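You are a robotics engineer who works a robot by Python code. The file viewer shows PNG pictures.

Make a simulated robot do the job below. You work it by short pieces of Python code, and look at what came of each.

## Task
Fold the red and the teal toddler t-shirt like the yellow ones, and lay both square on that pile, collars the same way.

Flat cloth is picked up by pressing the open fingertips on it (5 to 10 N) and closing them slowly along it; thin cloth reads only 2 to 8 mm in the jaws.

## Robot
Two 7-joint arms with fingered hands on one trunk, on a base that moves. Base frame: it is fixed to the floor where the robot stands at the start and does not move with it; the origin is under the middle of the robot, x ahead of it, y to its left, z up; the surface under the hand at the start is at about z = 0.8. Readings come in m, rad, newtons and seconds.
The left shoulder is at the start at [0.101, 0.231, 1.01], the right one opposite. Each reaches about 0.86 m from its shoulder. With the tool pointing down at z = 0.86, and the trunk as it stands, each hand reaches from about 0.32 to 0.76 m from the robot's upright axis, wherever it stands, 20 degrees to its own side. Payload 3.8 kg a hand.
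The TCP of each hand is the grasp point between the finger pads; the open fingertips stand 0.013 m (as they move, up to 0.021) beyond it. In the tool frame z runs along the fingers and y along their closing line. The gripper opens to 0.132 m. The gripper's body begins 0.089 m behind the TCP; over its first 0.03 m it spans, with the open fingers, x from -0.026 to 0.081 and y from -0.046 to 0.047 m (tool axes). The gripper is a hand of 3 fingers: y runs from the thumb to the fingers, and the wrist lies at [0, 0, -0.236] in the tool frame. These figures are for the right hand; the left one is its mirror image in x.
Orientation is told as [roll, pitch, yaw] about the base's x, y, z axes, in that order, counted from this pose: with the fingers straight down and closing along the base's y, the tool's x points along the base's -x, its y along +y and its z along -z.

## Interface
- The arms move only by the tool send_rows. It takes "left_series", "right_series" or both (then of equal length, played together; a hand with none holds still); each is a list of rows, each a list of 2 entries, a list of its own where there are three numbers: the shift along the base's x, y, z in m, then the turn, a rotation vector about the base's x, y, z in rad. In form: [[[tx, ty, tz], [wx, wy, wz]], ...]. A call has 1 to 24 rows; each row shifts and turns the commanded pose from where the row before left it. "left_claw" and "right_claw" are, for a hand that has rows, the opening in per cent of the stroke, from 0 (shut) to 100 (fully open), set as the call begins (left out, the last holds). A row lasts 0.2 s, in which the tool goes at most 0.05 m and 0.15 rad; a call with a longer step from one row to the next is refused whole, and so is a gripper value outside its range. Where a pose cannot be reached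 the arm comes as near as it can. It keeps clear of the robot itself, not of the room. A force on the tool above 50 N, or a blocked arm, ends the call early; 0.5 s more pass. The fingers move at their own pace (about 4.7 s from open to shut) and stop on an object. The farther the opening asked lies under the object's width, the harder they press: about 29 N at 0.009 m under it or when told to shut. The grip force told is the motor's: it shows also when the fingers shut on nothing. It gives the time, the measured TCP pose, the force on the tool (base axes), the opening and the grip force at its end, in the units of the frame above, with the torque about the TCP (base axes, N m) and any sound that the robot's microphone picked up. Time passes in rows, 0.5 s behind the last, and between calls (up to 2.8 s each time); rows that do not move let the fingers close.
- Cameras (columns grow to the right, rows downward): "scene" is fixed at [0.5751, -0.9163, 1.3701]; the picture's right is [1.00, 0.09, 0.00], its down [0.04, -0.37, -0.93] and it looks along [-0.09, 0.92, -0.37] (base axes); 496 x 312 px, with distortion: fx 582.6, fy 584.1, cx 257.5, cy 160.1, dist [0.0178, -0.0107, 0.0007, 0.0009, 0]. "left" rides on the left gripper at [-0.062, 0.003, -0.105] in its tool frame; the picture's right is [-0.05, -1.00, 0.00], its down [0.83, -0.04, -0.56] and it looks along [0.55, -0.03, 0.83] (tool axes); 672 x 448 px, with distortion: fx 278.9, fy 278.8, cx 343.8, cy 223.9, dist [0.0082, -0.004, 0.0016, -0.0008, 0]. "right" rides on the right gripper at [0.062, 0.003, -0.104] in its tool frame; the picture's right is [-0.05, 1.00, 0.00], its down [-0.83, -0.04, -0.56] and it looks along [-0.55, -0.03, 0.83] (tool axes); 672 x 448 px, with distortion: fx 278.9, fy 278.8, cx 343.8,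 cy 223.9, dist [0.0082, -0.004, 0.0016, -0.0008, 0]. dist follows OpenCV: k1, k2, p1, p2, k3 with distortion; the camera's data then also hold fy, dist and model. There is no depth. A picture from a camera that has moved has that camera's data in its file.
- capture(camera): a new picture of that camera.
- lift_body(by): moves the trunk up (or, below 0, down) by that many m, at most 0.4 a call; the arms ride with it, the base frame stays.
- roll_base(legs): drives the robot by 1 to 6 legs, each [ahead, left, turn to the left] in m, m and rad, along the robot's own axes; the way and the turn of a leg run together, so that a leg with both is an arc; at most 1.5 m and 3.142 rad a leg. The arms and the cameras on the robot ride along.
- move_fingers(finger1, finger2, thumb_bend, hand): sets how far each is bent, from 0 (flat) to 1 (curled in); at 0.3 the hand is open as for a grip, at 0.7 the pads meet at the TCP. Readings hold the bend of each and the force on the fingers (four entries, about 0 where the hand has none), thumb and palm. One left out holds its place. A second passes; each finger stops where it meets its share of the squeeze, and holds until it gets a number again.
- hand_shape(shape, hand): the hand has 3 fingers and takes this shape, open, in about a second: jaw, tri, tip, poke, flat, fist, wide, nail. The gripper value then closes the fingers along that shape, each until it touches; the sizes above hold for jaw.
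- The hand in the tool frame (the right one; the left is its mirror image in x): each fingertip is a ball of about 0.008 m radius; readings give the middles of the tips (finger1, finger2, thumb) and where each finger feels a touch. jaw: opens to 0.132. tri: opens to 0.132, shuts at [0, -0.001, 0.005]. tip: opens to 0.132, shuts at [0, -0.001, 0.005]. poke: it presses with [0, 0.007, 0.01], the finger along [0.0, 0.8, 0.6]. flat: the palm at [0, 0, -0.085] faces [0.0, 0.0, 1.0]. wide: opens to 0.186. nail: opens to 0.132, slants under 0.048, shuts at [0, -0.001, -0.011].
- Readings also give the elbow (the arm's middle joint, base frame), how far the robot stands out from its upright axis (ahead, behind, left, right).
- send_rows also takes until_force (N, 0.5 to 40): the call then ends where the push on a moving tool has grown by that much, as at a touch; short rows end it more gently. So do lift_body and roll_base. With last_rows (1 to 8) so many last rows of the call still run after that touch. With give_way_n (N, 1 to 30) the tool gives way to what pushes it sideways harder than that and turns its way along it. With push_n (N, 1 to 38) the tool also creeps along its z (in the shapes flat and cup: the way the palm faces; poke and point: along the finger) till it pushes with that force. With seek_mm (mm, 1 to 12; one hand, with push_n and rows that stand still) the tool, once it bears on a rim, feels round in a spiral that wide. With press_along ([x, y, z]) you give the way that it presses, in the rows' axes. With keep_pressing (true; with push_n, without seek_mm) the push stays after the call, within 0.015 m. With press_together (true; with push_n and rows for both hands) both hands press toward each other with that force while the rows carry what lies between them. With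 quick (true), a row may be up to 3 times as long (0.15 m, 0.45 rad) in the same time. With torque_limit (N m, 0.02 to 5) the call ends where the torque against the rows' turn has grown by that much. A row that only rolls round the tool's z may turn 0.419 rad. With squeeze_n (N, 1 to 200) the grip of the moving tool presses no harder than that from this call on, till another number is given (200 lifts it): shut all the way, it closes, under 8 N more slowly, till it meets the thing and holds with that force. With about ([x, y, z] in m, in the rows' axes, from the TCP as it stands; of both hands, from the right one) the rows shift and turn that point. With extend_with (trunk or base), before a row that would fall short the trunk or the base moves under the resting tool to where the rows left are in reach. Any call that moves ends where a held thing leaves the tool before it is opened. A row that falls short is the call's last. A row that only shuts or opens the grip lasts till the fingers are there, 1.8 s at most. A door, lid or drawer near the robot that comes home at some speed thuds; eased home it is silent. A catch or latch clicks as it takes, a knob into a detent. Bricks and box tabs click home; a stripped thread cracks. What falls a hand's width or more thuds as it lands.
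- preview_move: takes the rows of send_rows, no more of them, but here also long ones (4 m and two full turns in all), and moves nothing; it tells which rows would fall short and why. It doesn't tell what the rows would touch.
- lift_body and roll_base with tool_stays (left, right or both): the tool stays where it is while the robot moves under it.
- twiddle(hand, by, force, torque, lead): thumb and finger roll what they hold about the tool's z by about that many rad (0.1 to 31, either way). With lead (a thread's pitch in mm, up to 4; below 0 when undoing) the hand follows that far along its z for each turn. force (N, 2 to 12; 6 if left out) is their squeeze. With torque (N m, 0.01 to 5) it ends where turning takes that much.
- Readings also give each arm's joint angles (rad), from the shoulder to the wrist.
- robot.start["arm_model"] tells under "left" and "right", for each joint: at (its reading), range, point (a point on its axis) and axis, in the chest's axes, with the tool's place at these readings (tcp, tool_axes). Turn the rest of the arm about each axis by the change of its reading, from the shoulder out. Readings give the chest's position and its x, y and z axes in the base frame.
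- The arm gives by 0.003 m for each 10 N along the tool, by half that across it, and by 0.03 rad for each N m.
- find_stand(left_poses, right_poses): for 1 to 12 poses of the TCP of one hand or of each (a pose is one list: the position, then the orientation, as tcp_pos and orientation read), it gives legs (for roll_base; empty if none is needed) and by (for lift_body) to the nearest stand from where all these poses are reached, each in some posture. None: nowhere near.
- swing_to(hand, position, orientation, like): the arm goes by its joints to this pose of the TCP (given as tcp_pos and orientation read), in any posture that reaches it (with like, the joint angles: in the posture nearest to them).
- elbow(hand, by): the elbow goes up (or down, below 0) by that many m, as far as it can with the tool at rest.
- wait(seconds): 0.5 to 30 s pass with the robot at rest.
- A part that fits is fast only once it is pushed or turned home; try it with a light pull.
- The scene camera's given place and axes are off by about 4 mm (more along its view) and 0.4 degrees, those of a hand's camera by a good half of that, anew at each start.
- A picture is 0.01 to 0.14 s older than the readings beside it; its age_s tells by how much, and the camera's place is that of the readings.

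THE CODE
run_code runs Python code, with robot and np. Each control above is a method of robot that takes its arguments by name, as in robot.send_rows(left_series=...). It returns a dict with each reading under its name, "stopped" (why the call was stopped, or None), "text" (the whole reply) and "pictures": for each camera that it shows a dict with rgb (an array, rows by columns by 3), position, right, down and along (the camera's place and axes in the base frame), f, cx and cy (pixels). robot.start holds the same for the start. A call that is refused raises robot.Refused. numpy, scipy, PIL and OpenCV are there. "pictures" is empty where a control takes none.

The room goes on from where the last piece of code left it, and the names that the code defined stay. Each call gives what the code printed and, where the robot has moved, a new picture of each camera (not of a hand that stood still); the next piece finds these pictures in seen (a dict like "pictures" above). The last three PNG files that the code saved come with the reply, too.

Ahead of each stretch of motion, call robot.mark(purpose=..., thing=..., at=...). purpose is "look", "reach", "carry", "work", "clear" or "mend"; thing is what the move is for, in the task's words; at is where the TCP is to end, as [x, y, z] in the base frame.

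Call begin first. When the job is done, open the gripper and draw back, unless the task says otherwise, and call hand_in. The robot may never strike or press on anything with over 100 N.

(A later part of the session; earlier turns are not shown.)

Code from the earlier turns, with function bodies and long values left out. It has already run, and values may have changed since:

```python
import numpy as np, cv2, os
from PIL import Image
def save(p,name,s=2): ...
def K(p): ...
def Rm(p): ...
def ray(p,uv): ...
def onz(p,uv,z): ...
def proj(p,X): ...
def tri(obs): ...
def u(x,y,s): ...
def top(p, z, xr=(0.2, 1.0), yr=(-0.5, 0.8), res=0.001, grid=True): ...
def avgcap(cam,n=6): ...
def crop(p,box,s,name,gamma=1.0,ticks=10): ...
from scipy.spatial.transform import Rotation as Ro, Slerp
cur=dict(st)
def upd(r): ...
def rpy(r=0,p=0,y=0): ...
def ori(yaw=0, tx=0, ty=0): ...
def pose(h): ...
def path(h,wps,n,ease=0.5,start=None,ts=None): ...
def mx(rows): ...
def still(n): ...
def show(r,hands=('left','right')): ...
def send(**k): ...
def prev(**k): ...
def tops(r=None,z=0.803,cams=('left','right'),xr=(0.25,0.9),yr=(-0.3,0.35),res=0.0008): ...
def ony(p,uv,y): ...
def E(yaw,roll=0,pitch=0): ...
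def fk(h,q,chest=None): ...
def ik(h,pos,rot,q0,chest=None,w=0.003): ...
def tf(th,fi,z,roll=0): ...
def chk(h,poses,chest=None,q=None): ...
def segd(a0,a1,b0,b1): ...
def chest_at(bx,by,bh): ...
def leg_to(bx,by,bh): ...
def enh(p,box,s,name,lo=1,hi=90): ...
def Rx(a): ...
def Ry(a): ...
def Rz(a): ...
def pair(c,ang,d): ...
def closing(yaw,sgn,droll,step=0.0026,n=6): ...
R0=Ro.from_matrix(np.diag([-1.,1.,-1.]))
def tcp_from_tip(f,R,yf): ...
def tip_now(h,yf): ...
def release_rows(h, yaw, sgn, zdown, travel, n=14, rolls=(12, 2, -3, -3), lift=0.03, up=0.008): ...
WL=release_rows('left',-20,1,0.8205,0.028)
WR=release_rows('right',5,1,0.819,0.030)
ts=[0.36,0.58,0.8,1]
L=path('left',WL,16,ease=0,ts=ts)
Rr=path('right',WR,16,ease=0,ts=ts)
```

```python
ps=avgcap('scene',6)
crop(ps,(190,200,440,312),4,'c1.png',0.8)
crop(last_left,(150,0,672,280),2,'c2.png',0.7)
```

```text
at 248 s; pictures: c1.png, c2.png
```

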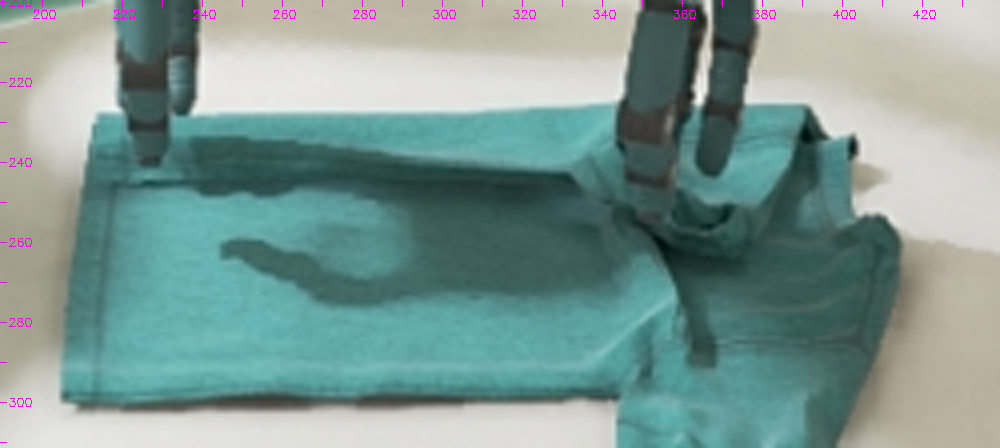

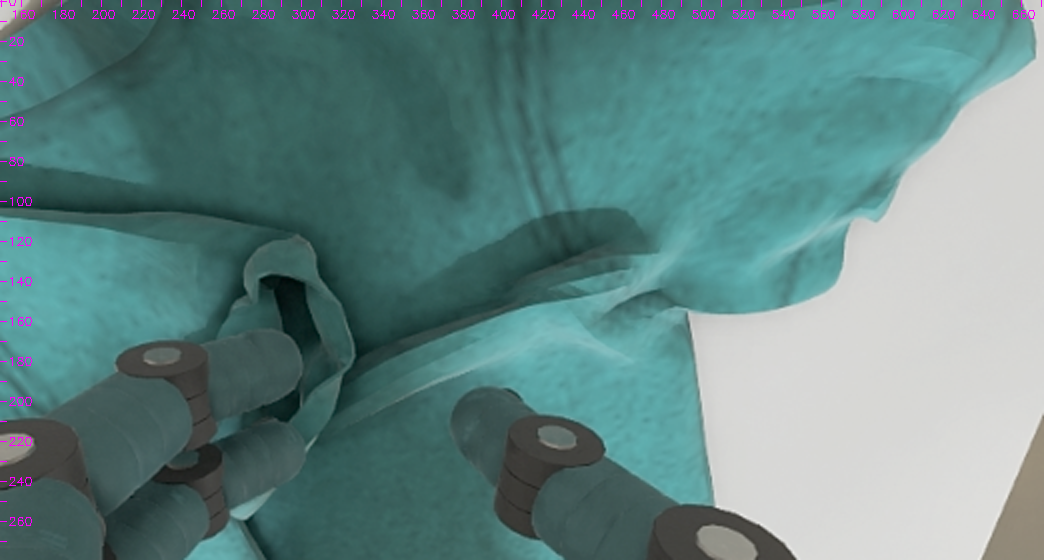

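```python
R0r=Ro.from_matrix(np.diag([-1.,1.,-1.])); R0=np.diag([-1.,1.,-1.])
def tcp_from_tip(f,R,yf): return np.array(f)-(R*R0r).apply([0,yf,0.005])
def tip_now(h,yf):
    p,R=pose(h); return p+(R*R0r).apply([0,yf,0.005])
for b in [(0.0698,0.0028,0.081),(0.075,0.03,0.10),(0.075,0.0,0.16),(0.075,0.03,0.14)]:
    print(b); ch=chest_at(*b)
    a=chk('right',[((0.6,-0.17,0.88),E(15,0)),((0.675,-0.155,0.817),E(28,2)),((0.66,-0.05,0.92),E(20,-15)),((0.665,0.055,0.84),E(15,-25))],ch)
    c=chk('left',[((0.52,-0.03,0.88),E(0,0)),((0.44,-0.123,0.815),E(5,2)),((0.435,-0.085,0.85),E(5,-15)),((0.432,-0.051,0.825),E(5,-28))],ch)
    print([round(min(segd(x[3],x[5],y[3],y[5]),9),3) for x,y in zip(a,c)])
```

```text
(0.0698, 0.0028, 0.081)
right [ 0.6  -0.17  0.88] q [ 2.26  1.33 -1.38  1.82  1.86 -1.64 -0.75] err 0.0001 sw 0.427 elbow [ 0.44 -0.42  1.09]
right [ 0.675 -0.155  0.817] q [ 2.14  1.15 -1.41  1.5   1.78 -1.54 -1.15] err 0.0000 sw 0.493 elbow [ 0.47 -0.38  1.05]
right [ 0.66 -0.05  0.92] q [ 2.44  0.79 -1.48  1.33  1.74 -1.83 -0.8 ] err 0.0000 sw 0.524 elbow [ 0.49 -0.25  1.12]
right [0.665 0.055 0.84 ] q [ 2.39  0.31 -1.6   0.88  1.63 -1.83 -0.73] err 0.0001 sw 0.586 elbow [ 0.49 -0.11  1.07]
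left [ 0.52 -0.03  0.88] q [ 2.43  0.62 -1.39  1.63 -1.25  1.57 -0.11] err 0.0001 sw 0.468 elbow [0.46 0.26 1.11]
left [ 0.44  -0.123  0.815] q [ 2.44  0.31 -1.45  1.62 -1.3   1.46  0.24] err 0.0000 sw 0.471 elbow [0.46 0.17 1.09]
left [ 0.435 -0.085  0.85 ] q [ 2.36  0.63 -1.33  1.99 -1.39  1.27  0.32] err 0.0000 sw 0.389 elbow [0.47 0.27 1.09]
left [ 0.432 -0.051  0.825] q [ 2.17  0.86 -1.32  2.24 -1.59  1.06  0.34] err 0.0000 sw 0.325 elbow [0.45 0.36 1.04]
[np.float64(0.161), np.float64(0.194), np.float64(0.176), np.float64(0.142)]
(0.075, 0.03, 0.1)
right [ 0.6  -0.17  0.88] q [ 2.25  1.44 -1.38  1.87  1.87 -1.64 -0.79] err 0.0001 sw 0.415 elbow [ 0.43 -0.41  1.09]
right [ 0.675 -0.155  0.817] q [ 2.13  1.26 -1.42  1.57  1.79 -1.53 -1.18] err 0.0000 sw 0.481 elbow [ 0.47 -0.37  1.06]
right [ 0.66 -0.05  0.92] q [ 2.44  0.91 -1.49  1.45  1.74 -1.82 -0.78] err 0.0000 sw 0.503 elbow [ 0.5  -0.25  1.12]
right [0.665 0.055 0.84 ] q [ 2.38  0.46 -1.6   1.1   1.64 -1.82 -0.65] err 0.0000 sw 0.560 elbow [ 0.51 -0.12  1.07]
left [ 0.52 -0.03  0.88] q [ 2.45  0.52 -1.39  1.55 -1.25  1.57 -0.1 ] err 0.0001 sw 0.484 elbow [0.46 0.26 1.11]
left [ 0.44  -0.123  0.815] q [ 2.47  0.2  -1.45  1.5  -1.29  1.47  0.22] err 0.0000 sw 0.493 elbow [0.45 0.17 1.08]
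left [ 0.435 -0.085  0.85 ] q [ 2.38  0.53 -1.34  1.91 -1.4   1.27  0.33] err 0.0000 sw 0.408 elbow [0.47 0.27 1.09]
left [ 0.432 -0.051  0.825] q [ 2.2   0.75 -1.32  2.18 -1.62  1.06  0.38] err 0.0000 sw 0.341 elbow [0.46 0.36 1.04]
[np.float64(0.161), np.float64(0.19), np.float64(0.179), np.float64(0.157)]
(0.075, 0.0, 0.16)
right [ 0.6  -0.17  0.88] q [ 2.25  1.47 -1.38  1.92  1.87 -1.63 -0.71] err 0.0001 sw 0.405 elbow [ 0.45 -0.43  1.09]
right [ 0.675 -0.155  0.817] q [ 2.13  1.3  -1.43  1.62  1.79 -1.52 -1.11] err 0.0000 sw 0.470 elbow [ 0.48 -0.39  1.06]
right [ 0.66 -0.05  0.92] q [ 2.44  0.92 -1.49  1.46  1.76 -1.83 -0.72] err 0.0000 sw 0.501 elbow [ 0.51 -0.26  1.12]
right [0.665 0.055 0.84 ] q [ 2.38  0.46 -1.6   1.07  1.66 -1.83 -0.62] err 0.0001 sw 0.564 elbow [ 0.52 -0.12  1.07]
left [ 0.52 -0.03  0.88] q [ 2.45  0.53 -1.38  1.57 -1.25  1.57 -0.15] err 0.0001 sw 0.480 elbow [0.45 0.26 1.11]
left [ 0.44  -0.123  0.815] q [ 2.46  0.23 -1.44  1.56 -1.29  1.46  0.2 ] err 0.0000 sw 0.482 elbow [0.44 0.17 1.09]
left [ 0.435 -0.085  0.85 ] q [ 2.37  0.55 -1.32  1.94 -1.39  1.27  0.27] err 0.0000 sw 0.400 elbow [0.45 0.27 1.08]
left [ 0.432 -0.051  0.825] q [ 2.18  0.78 -1.31  2.19 -1.58  1.06  0.29] err 0.0000 sw 0.338 elbow [0.44 0.36 1.04]
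[np.float64(0.161), np.float64(0.201), np.float64(0.186), np.float64(0.162)]
(0.075, 0.03, 0.14)
right [ 0.6  -0.17  0.88] q [ 2.25  1.51 -1.39  1.91  1.87 -1.63 -0.78] err 0.0001 sw 0.407 elbow [ 0.43 -0.41  1.09]
right [ 0.675 -0.155  0.817] q [ 2.12  1.33 -1.43  1.61  1.79 -1.52 -1.17] err 0.0000 sw 0.472 elbow [ 0.47 -0.38  1.06]
right [ 0.66 -0.05  0.92] q [ 2.43  0.97 -1.49  1.5   1.75 -1.83 -0.75] err 0.0000 sw 0.493 elbow [ 0.5  -0.26  1.12]
right [0.665 0.055 0.84 ] q [ 2.37  0.53 -1.6   1.17  1.65 -1.82 -0.6 ] err 0.0000 sw 0.550 elbow [ 0.52 -0.12  1.08]
left [ 0.52 -0.03  0.88] q [ 2.46  0.46 -1.38  1.5  -1.25  1.57 -0.13] err 0.0001 sw 0.494 elbow [0.45 0.26 1.11]
left [ 0.44  -0.123  0.815] q [ 2.48  0.16 -1.44  1.46 -1.29  1.47  0.18] err 0.0000 sw 0.501 elbow [0.44 0.17 1.08]
left [ 0.435 -0.085  0.85 ] q [ 2.38  0.48 -1.33  1.87 -1.4   1.27  0.29] err 0.0000 sw 0.417 elbow [0.46 0.27 1.09]
left [ 0.432 -0.051  0.825] q [ 2.2   0.7  -1.32  2.14 -1.6   1.07  0.34] err 0.0000 sw 0.350 elbow [0.46 0.36 1.04]
[np.float64(0.161), np.float64(0.192), np.float64(0.182), np.float64(0.164)]
at 248 s; pictures: none, as the robot has not moved
```

```python
ts=[0.33,0.66,1]
Rr=path('right',[((0.455,-0.10,0.885),E(6,0)),((0.555,-0.18,0.89),E(15,0)),((0.655,-0.17,0.88),E(25,2))],16,ts=ts)
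L=path('left',[((0.625,0.02,0.89),E(-12,0)),((0.515,0.0,0.89),E(0,0)),((0.442,-0.118,0.86),E(5,2))],16,ts=ts)
print(mx(L),mx(Rr))
p=prev(left_series=L,right_series=Rr)
if 'every row' in p['text']:
    robot.mark(purpose='reach',thing='teal t-shirt',at=[0.655,-0.17,0.88])
    r=send(left_series=L,right_series=Rr)
    tops(z=0.806)
```

```text
(np.float64(0.0318), np.float64(0.051)) (np.float64(0.0359), np.float64(0.039))
every row is in reach
left fingertips at the last pose, as now bent (base frame): [[0.452, -0.092, 0.856], [0.428, -0.095, 0.855], [0.444, -0.143, 0.855]]
right fingertips at the last pose, as now bent (base frame): [[0.634, -0.153, 0.875], [0.656, -0.143, 0.875], [0.666, -0.193, 0.875]]
t 252.0 stopped None
left pos [0.4425, -0.1177, 0.8589] ori [2.2, 0.0, 4.8] F [0.3, 0.3, 0.6] w 0.0335 g 0.0 ff [0.0, 0.0, 0.0, 0.0, 0.1, 0.0]
right pos [0.6551, -0.1695, 0.879] ori [1.9, 0.1, 25.1] F [-0.2, 0.2, -0.5] w 0.0335 g 0.0 ff [0.0, 0.0, 0.0, 0.0, 0.0, 0.1]
at 252 s; pictures: scene, right, left, top_left.png, top_right.png
```

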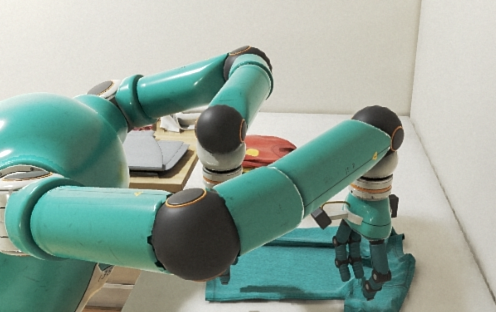

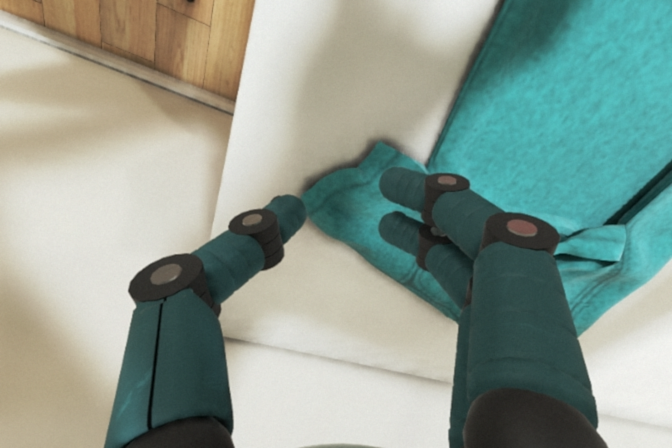

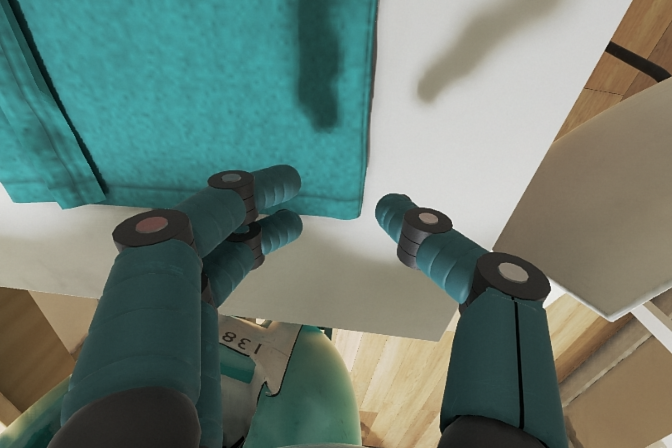

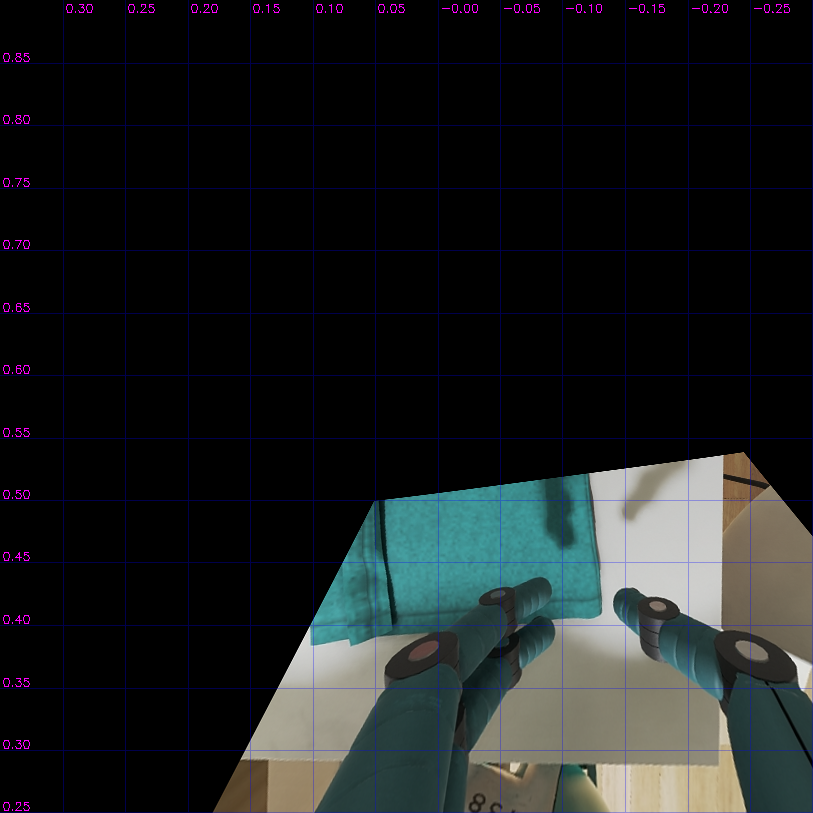

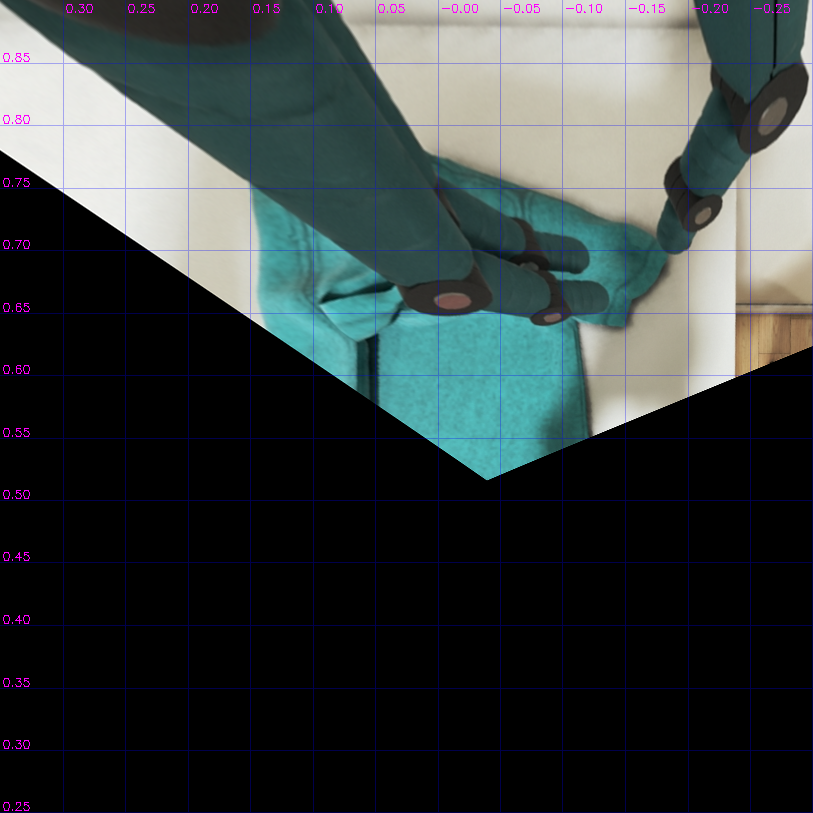

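```python
import linecache
print(closing.__code__.co_filename, tops.__code__.co_filename)
ks=[k for k in linecache.cache if k.startswith('<') ]
print(len(ks),ks[:5],ks[-5:])
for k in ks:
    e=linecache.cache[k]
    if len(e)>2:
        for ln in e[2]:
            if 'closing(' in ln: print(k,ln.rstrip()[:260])
```

```text
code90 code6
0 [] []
at 252 s; pictures: none, as the robot has not moved
```

```python
ks=[k for k in linecache.cache if k.startswith('code')]
print(len(ks))
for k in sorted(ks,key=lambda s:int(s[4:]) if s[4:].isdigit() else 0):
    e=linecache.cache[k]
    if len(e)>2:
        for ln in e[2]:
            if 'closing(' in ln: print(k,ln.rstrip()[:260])
```

```text
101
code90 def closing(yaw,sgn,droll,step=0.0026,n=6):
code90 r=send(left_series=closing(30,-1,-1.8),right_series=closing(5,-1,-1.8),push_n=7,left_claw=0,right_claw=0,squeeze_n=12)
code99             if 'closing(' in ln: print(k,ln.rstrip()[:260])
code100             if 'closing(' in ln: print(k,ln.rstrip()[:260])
at 252 s; pictures: none, as the robot has not moved
```

```python
robot.mark(purpose='reach',thing='teal t-shirt, right cuff and hem corner',at=[0.676,-0.16,0.817])
a=path('left',[([0.436,-0.119,0.8195],E(5,1.2))],7);b=path('right',[([0.668,-0.164,0.862],E(-5,1.2)),([0.677,-0.160,0.8225],E(-24,1.2))],9)
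a=path('left',[([0.436,-0.119,0.8195],E(5,1.2))],9)
print(mx(a),mx(b)); p=prev(left_series=a,right_series=b)
if 'every row' in p['text']:
    r=send(left_series=a,right_series=b)
    r=send(left_series=still(6),right_series=still(6),push_n=7)
```

```text
(np.float64(0.0057), np.float64(0.002)) (np.float64(0.0125), np.float64(0.122))
every row is in reach
left fingertips at the last pose, as now bent (base frame): [[0.445, -0.093, 0.816], [0.421, -0.096, 0.815], [0.438, -0.145, 0.816]]
right fingertips at the last pose, as now bent (base frame): [[0.676, -0.134, 0.819], [0.698, -0.143, 0.819], [0.667, -0.183, 0.819]]
t 254.2 stopped None
left pos [0.4347, -0.1186, 0.8202] ori [1.1, 0.0, 5.2] F [0.2, 0.1, 0.4] w 0.0335 g 0.2 ff [0.1, 0.1, 0.0, 0.0, 0.1, 0.1]
right pos [0.6771, -0.1611, 0.8227] ori [1.1, -0.1, -23.9] F [-0.1, 0.0, -0.3] w 0.0335 g 0.0 ff [0.0, 0.0, 0.0, 0.0, 0.0, 0.1]
t 255.7 stopped None
left pos [0.4356, -0.1183, 0.814] ori [1.3, -0.1, 5.2] F [1.1, 1.2, 6.5] w 0.0342 g 0.1 ff [0.0, 0.0, 0.0, 0.0, 0.1, 0.1]
right pos [0.6775, -0.1597, 0.8168] ori [1.5, -0.3, -23.7] F [-1.0, -0.4, 8.4] w 0.0331 g 0.0 ff [0.0, 0.0, 0.1, 0.1, 1.9, 0.0]
at 256 s; pictures: scene, right, left
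```

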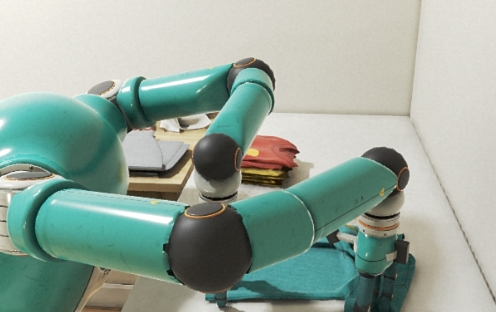

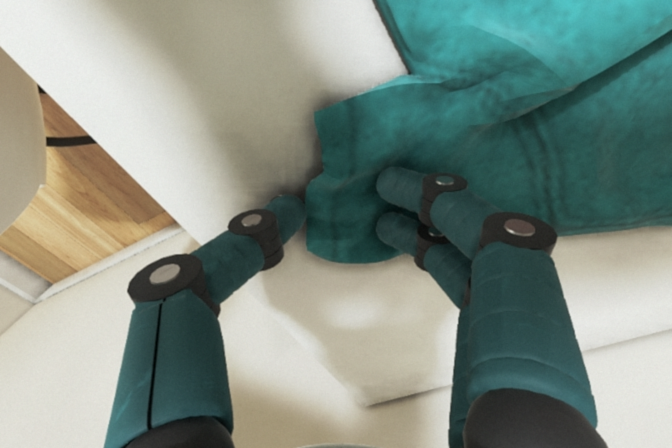

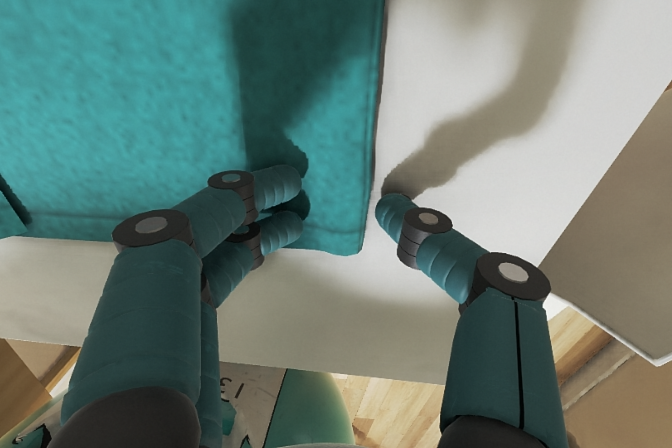

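```python
print(cur['left_moment'],cur['right_moment'])
robot.mark(purpose='work',thing='teal t-shirt, pinch the right side',at=[0.684,-0.146,0.816])
r=send(left_series=closing(5,1,1.6),right_series=closing(-24,1,0.8),push_n=7,left_claw=0,right_claw=0,squeeze_n=12)
print(r['left_fingertips'],r['right_fingertips'])
R_=avgcap('right',3);L_=avgcap('left',3)
enh(R_,(260,100,460,330),4,'a.png');enh(L_,(240,110,440,330),4,'b.png')
```

```text
[0.09, 0.07, -0.02] [0.1, -0.07, -0.01]
t 258.0 stopped None
left pos [0.4335, -0.1038, 0.8155] ori [2.5, 0.1, 5.2] F [0.1, -0.1, 8.1] w 0.0 g 11.4 ff [0.0, 0.0, 0.1, 0.1, 2.6, 0.1]
right pos [0.6843, -0.1447, 0.8181] ori [2.2, -0.3, -23.7] F [-0.1, 1.0, 7.0] w 0.0 g 12.3 ff [0.1, 0.1, 0.0, 0.0, 1.2, 0.0]
[[-0.012, 0.0043, 0.0062], [0.012, 0.0046, 0.0054], [-0.0004, -0.0117, 0.0047]] [[0.0127, 0.0041, 0.0047], [-0.0121, 0.0048, 0.0064], [-0.0007, -0.0091, 0.0049]]
at 258 s; pictures: scene, right, left, a.png, b.png
```

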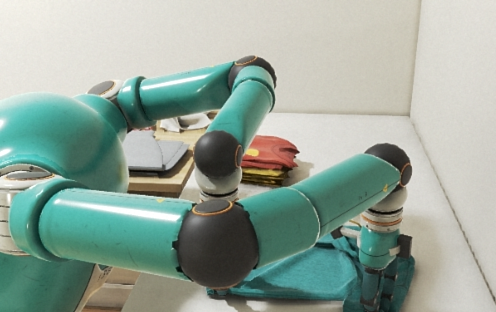

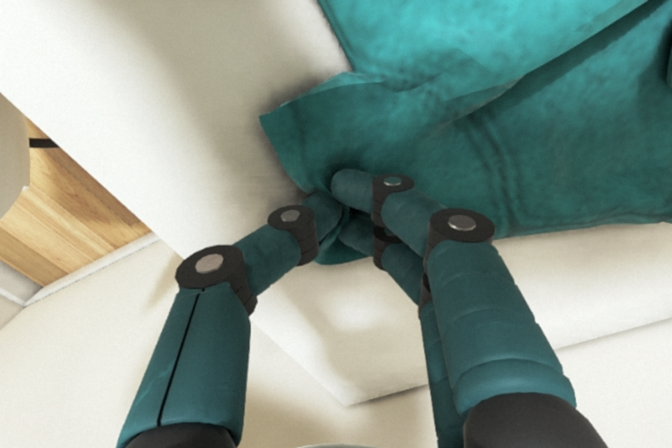

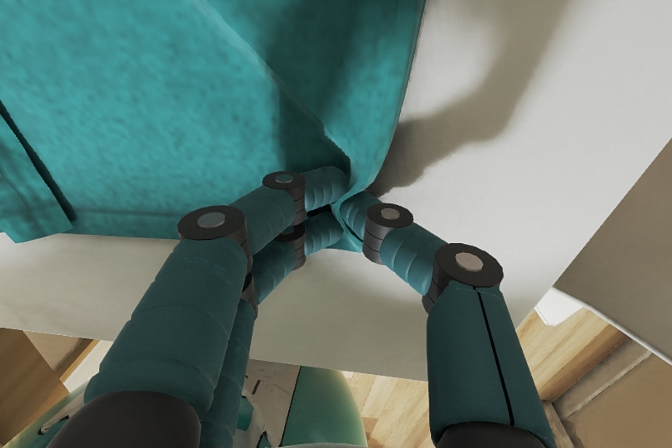

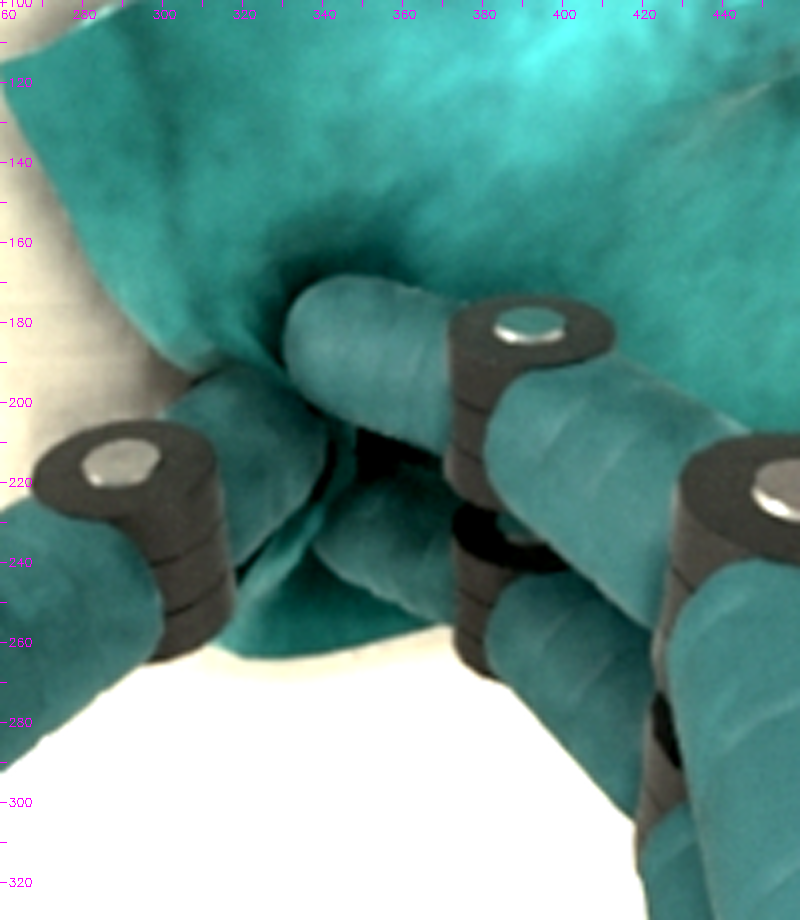

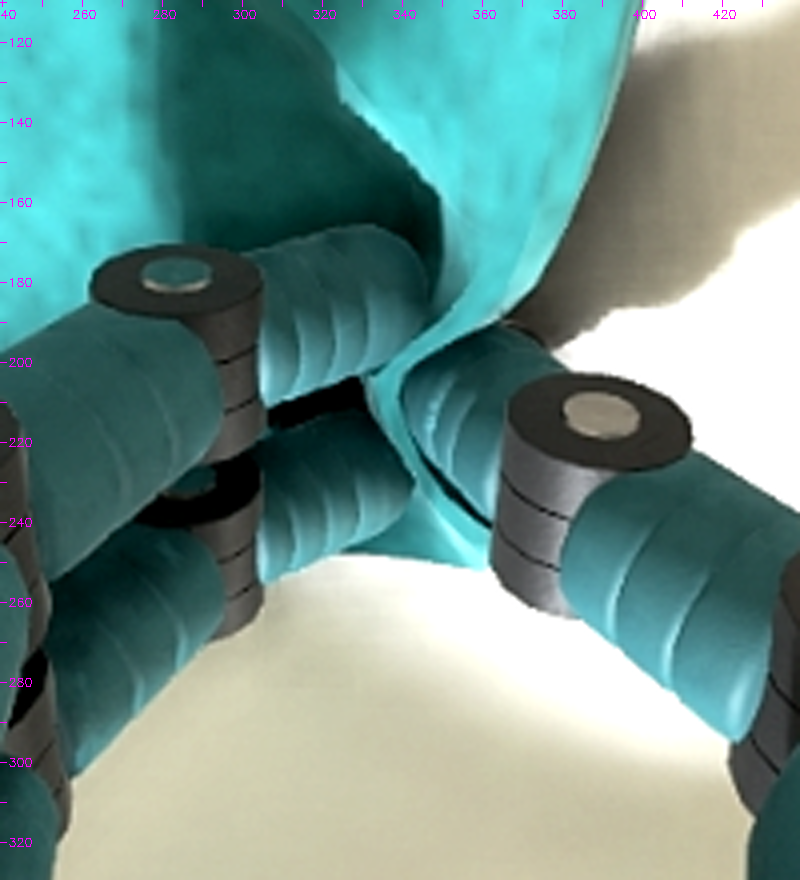

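```python
robot.mark(purpose='work',thing='teal t-shirt, fold the right side in',at=[0.667,0.038,0.848])
ts=[0.25,0.5,0.75,1]
rw=[([0.682,-0.112,0.872],E(-11,-4)),([0.677,-0.048,0.902],E(3,-12)),([0.671,0.011,0.884],E(15,-19)),([0.667,0.037,0.849],E(25,-25))]
lw=[([0.4325,-0.094,0.836],E(5,-5)),([0.4305,-0.072,0.847],E(5,-14)),([0.429,-0.052,0.84],E(5,-22)),([0.428,-0.043,0.827],E(5,-28))]
chk('left',lw);chk('right',rw)
a=path('left',lw,16,ts=ts);b=path('right',rw,16,ts=ts)
print(mx(a),mx(b));p=prev(left_series=a,right_series=b)
if 'every row' in p['text']:
    r=send(left_series=a,right_series=b)
    print(r['left_fingertips'],r['right_fingertips'])
    tops(z=0.81)
```

```text
left [ 0.432 -0.094  0.836] q [ 2.41  0.49 -1.39  1.84 -1.33  1.38  0.3 ] err 0.0000 sw 0.424 elbow [0.46 0.22 1.09]
left [ 0.43  -0.072  0.847] q [ 2.35  0.66 -1.34  2.02 -1.39  1.27  0.32] err 0.0000 sw 0.380 elbow [0.46 0.28 1.09]
left [ 0.429 -0.052  0.84 ] q [ 2.26  0.8  -1.32  2.17 -1.49  1.15  0.33] err 0.0000 sw 0.341 elbow [0.46 0.33 1.07]
left [ 0.428 -0.043  0.827] q [ 2.17  0.89 -1.32  2.26 -1.59  1.05  0.33] err 0.0000 sw 0.318 elbow [0.45 0.36 1.05]
right [ 0.682 -0.112  0.872] q [ 2.25  0.98 -1.39  1.35  1.75 -1.72 -0.43] err 0.0000 sw 0.521 elbow [ 0.49 -0.32  1.08]
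right [ 0.677 -0.048  0.902] q [ 2.37  0.74 -1.43  1.18  1.72 -1.85 -0.6 ] err 0.0000 sw 0.549 elbow [ 0.5  -0.24  1.09]
right [0.671 0.011 0.884] q [ 2.39  0.53 -1.48  1.07  1.64 -1.85 -0.74] err 0.0000 sw 0.564 elbow [ 0.5  -0.17  1.09]
right [0.667 0.037 0.849] q [ 2.37  0.43 -1.54  1.09  1.56 -1.81 -0.81] err 0.0000 sw 0.562 elbow [ 0.5  -0.14  1.07]
(np.float64(0.0086), np.float64(0.05)) (np.float64(0.0243), np.float64(0.09))
every row is in reach
left fingertips at the last pose, as now bent (base frame): [[0.441, -0.04, 0.816], [0.417, -0.041, 0.817], [0.43, -0.054, 0.824]]
right fingertips at the last pose, as now bent (base frame): [[0.655, 0.032, 0.839], [0.677, 0.042, 0.838], [0.671, 0.026, 0.844]]
t 262.2 stopped None
left pos [0.4286, -0.0424, 0.8236] ori [-27.7, -0.3, 4.9] F [0.1, 0.1, 0.4] w 0.0 g 12.3 ff [0.0, 0.0, 0.0, 0.0, 0.0, 0.1]
right pos [0.6664, 0.0355, 0.8451] ori [-25.1, 0.2, 24.9] F [0.6, -2.7, -0.1] w 0.0 g 12.3 ff [0.0, 0.0, 0.1, 0.0, 0.0, 0.0]
[[-0.0122, 0.004, 0.0061], [0.012, 0.0046, 0.0054], [0.0002, -0.0081, 0.0047]] [[0.0115, 0.0023, 0.005], [-0.0121, 0.0048, 0.0064], [-0.0007, -0.0091, 0.0049]]
at 262 s; pictures: scene, right, left, top_left.png, top_right.png
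```

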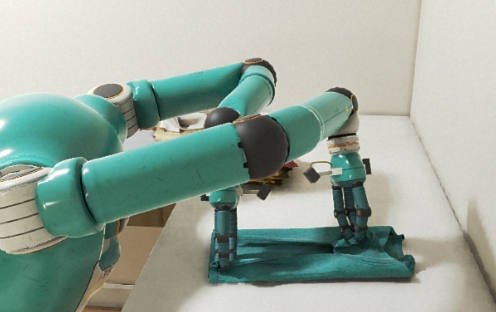

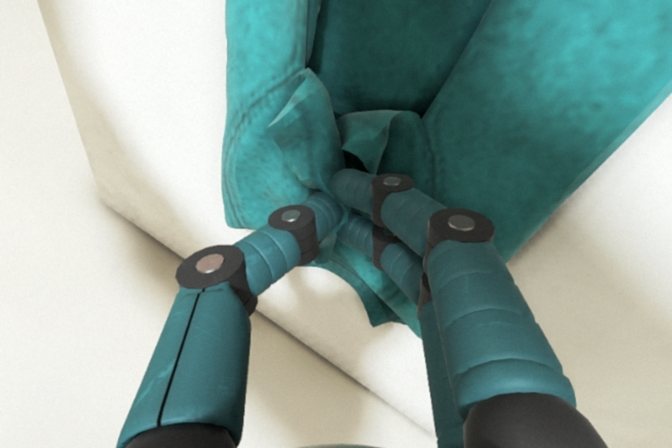

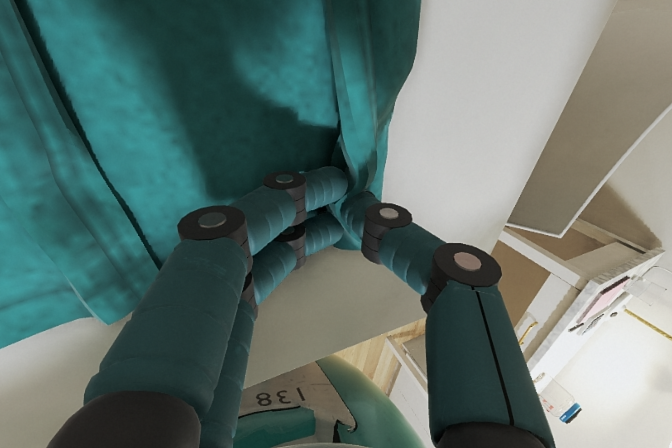

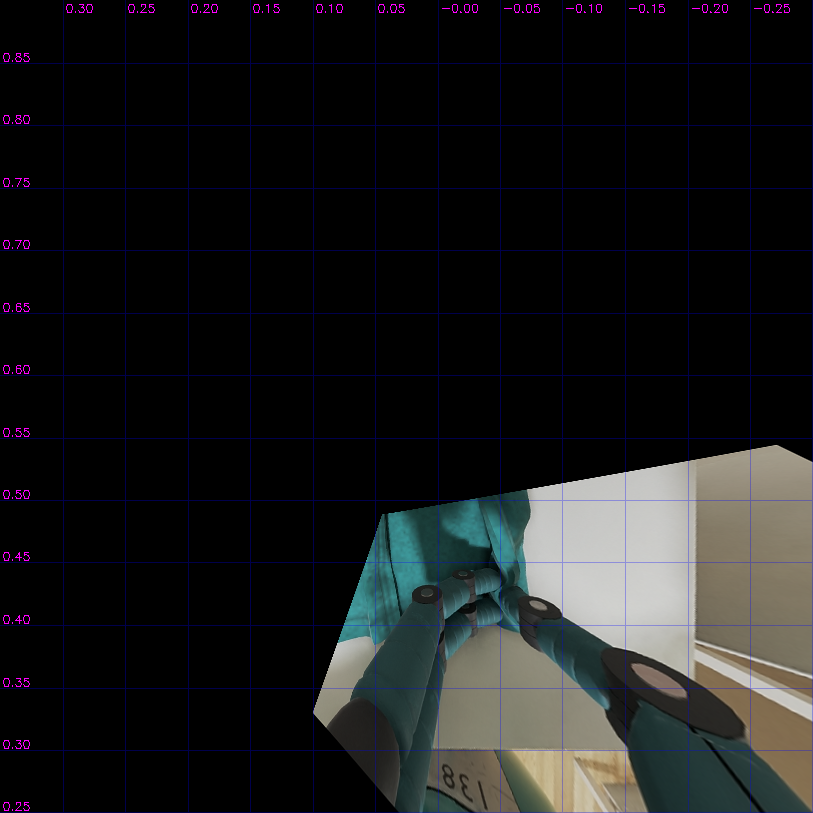

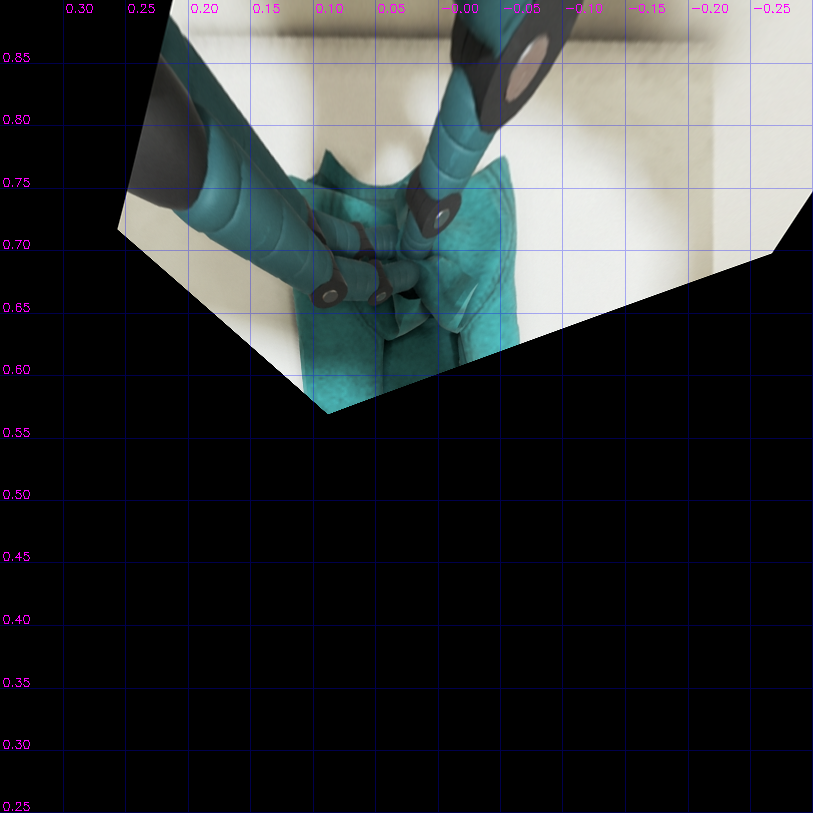

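```python
def release_rows(h,yaw,sgn,zdown,travel,rolls=(12,2,-3,-3),lift=0.03,up=0.008):
    f=tip_now(h,sgn*0.0075)
    d=-sgn*np.array([-np.sin(np.radians(yaw)),np.cos(np.radians(yaw)),0])
    W=[]
    fs=[f+[0,0,up]+0.002*d, f+[0,0,up]+0.6*travel*d, np.r_[(f+travel*d)[:2],zdown], np.r_[(f+(travel+0.002)*d)[:2],zdown+lift]]
    for q,ro in zip(fs,rolls):
        R=E(yaw,sgn*ro); W.append((tcp_from_tip(q,R,sgn*0.0245),R))
    return W
WL=release_rows('left',5,-1,0.8165,0.030,rolls=(12,2,-4,-4),lift=0.035,up=0.007)
WR=release_rows('right',18,-1,0.829,0.032,rolls=(12,2,-4,-4),lift=0.035,up=0.004)
for w in WL+WR: print(np.round(w[0],4),np.round(w[1].as_euler('xyz',degrees=True),1))
chk('right',WR)
ts=[0.36,0.58,0.8,1]
L=path('left',WL,16,ease=0,ts=ts); Rr=path('right',WR,16,ease=0,ts=ts)
p=prev(left_series=L,right_series=Rr)
if 'every row' in p['text']:
    robot.mark(purpose='clear',thing='teal t-shirt',at=np.round(WR[-1][0],3).tolist())
    r=send(left_series=L,right_series=Rr,left_claw=25,right_claw=25,squeeze_n=200)
    tops(z=0.81)
```

```text
[ 0.427  -0.0244  0.8295] [-12.   0.   5.]
[ 0.4257 -0.0088  0.8338] [-2.  0.  5.]
[0.4247 0.0026 0.8232] [4. 0. 5.]
[0.4245 0.0045 0.8582] [4. 0. 5.]
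[0.6618 0.0531 0.8475] [-12.   0.  18.]
[0.6566 0.0691 0.8519] [-2.  0. 18.]
[0.6528 0.0808 0.8357] [ 4.  0. 18.]
[0.6522 0.0827 0.8707] [ 4.  0. 18.]
right [0.662 0.053 0.848] q [ 2.35  0.49 -1.48  1.07  1.68 -1.73 -0.73] err 0.0000 sw 0.564 elbow [ 0.5  -0.16  1.07]
right [0.657 0.069 0.852] q [ 2.31  0.55 -1.4   1.11  1.74 -1.65 -0.74] err 0.0000 sw 0.558 elbow [ 0.51 -0.18  1.07]
right [0.653 0.081 0.836] q [ 2.26  0.57 -1.36  1.15  1.76 -1.57 -0.73] err 0.0000 sw 0.553 elbow [ 0.51 -0.19  1.05]
right [0.652 0.083 0.871] q [ 2.31  0.57 -1.34  1.11  1.79 -1.63 -0.74] err 0.0000 sw 0.559 elbow [ 0.51 -0.19  1.07]
every row is in reach
left fingertips at the last pose, as now bent (base frame): [[0.436, 0.01, 0.852], [0.412, 0.009, 0.853], [0.426, -0.004, 0.852]]
right fingertips at the last pose, as now bent (base frame): [[0.64, 0.082, 0.866], [0.662, 0.091, 0.865], [0.655, 0.075, 0.865]]
t 265.9 stopped None
left pos [0.4249, 0.0042, 0.858] ori [3.8, 0.4, 5.0] F [0.0, 0.3, 0.1] w 0.0331 g 0.1 ff [0.0, 0.0, 0.1, 0.1, 0.0, 0.1]
right pos [0.6519, 0.0833, 0.8702] ori [3.8, -0.1, 17.8] F [-0.1, 0.3, -0.6] w 0.0335 g 0.1 ff [0.0, 0.1, 0.0, 0.1, 0.0, 0.0]
at 266 s; pictures: scene, right, left, top_left.png, top_right.png
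```

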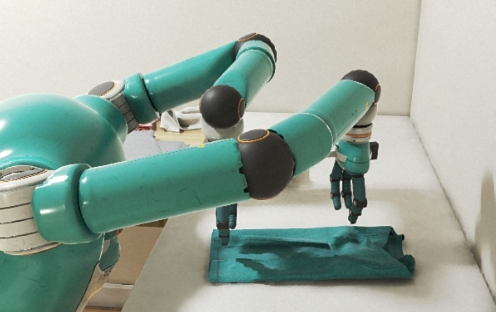

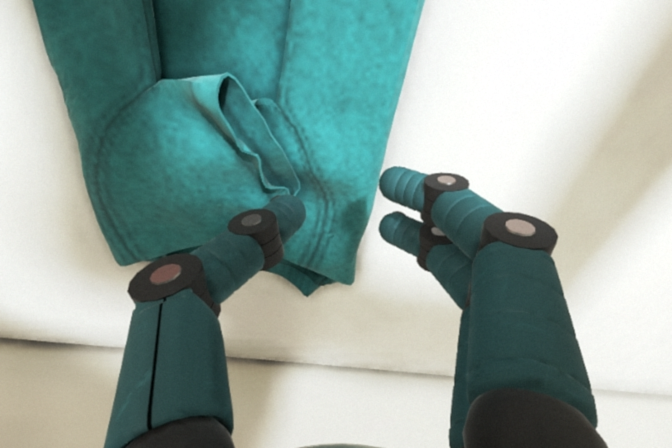

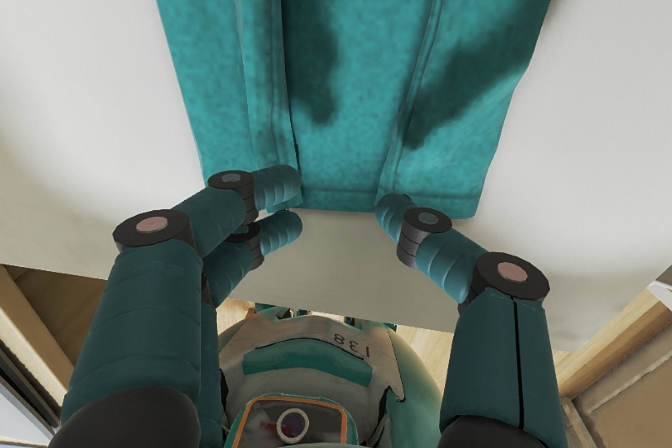

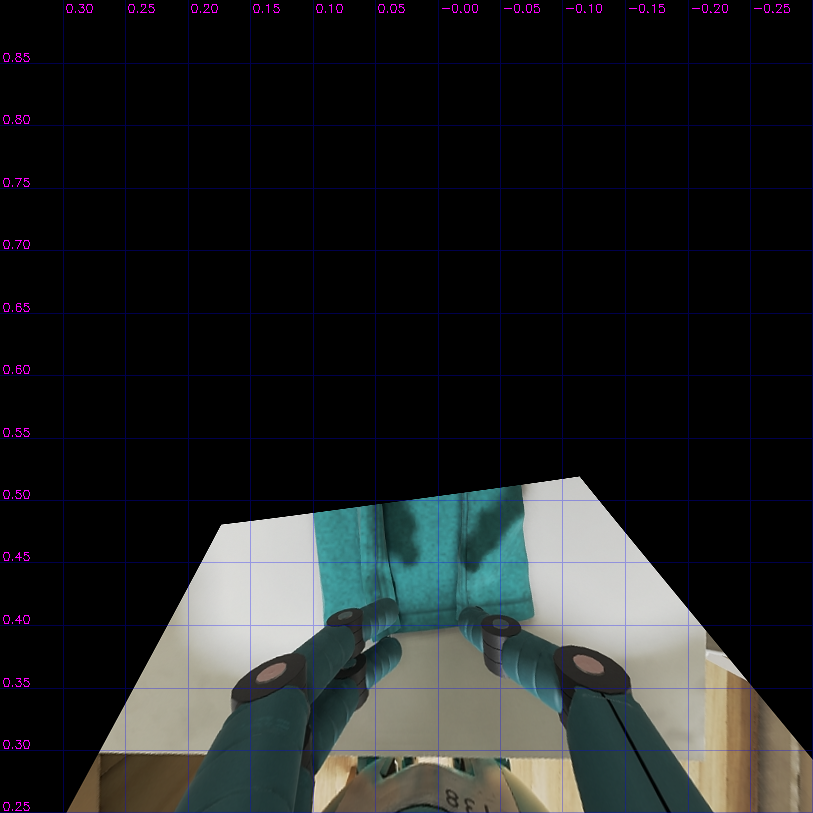

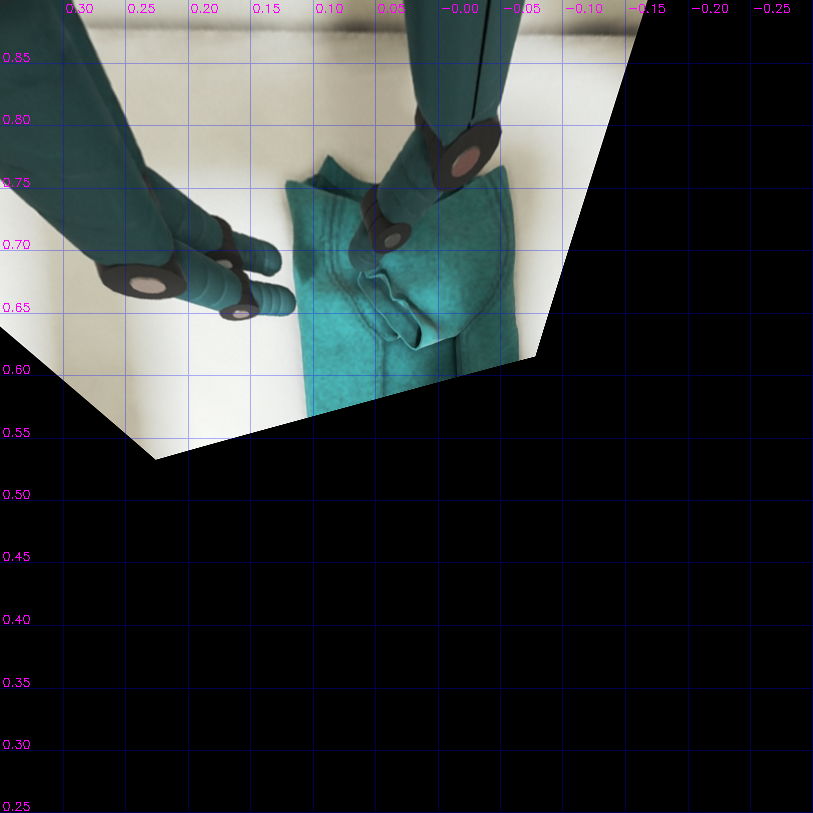

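```python
ps=avgcap('scene',6)
crop(ps,(190,200,440,312),4,'c1.png',0.8)
Image.fromarray(top(ps,0.812,(0.25,0.9),(-0.3,0.35),0.0008)).save('c2.png')
import re
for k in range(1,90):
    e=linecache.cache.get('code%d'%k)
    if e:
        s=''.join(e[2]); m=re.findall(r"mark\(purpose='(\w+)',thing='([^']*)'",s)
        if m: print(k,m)
```

```text
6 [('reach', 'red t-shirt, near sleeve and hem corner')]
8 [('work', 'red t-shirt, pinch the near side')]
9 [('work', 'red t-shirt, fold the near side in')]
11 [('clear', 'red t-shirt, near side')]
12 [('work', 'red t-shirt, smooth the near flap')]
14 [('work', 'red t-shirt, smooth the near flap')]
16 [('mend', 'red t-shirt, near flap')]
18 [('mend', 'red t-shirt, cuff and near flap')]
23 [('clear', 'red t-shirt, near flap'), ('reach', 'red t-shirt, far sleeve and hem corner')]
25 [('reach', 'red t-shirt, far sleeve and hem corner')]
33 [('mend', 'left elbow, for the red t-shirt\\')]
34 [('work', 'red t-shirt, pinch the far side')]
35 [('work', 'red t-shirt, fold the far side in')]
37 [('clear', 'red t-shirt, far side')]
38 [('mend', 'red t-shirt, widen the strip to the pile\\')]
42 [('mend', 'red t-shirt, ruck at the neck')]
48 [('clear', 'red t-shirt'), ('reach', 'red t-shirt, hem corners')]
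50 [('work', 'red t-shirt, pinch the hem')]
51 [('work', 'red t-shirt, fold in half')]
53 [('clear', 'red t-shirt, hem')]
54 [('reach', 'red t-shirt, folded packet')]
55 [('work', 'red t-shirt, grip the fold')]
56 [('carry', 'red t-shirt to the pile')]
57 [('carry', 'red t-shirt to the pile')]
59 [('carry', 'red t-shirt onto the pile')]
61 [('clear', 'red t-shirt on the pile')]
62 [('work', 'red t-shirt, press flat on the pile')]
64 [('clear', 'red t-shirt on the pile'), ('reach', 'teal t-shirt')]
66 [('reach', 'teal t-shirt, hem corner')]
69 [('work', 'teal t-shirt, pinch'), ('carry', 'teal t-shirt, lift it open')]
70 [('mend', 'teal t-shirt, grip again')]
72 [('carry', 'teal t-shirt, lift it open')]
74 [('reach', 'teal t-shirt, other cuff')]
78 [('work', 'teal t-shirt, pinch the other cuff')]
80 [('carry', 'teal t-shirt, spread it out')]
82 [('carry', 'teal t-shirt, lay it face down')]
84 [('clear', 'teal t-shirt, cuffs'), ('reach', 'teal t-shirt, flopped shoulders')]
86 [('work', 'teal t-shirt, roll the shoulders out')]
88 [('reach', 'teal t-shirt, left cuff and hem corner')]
at 266 s; pictures: c1.png, c2.png
```

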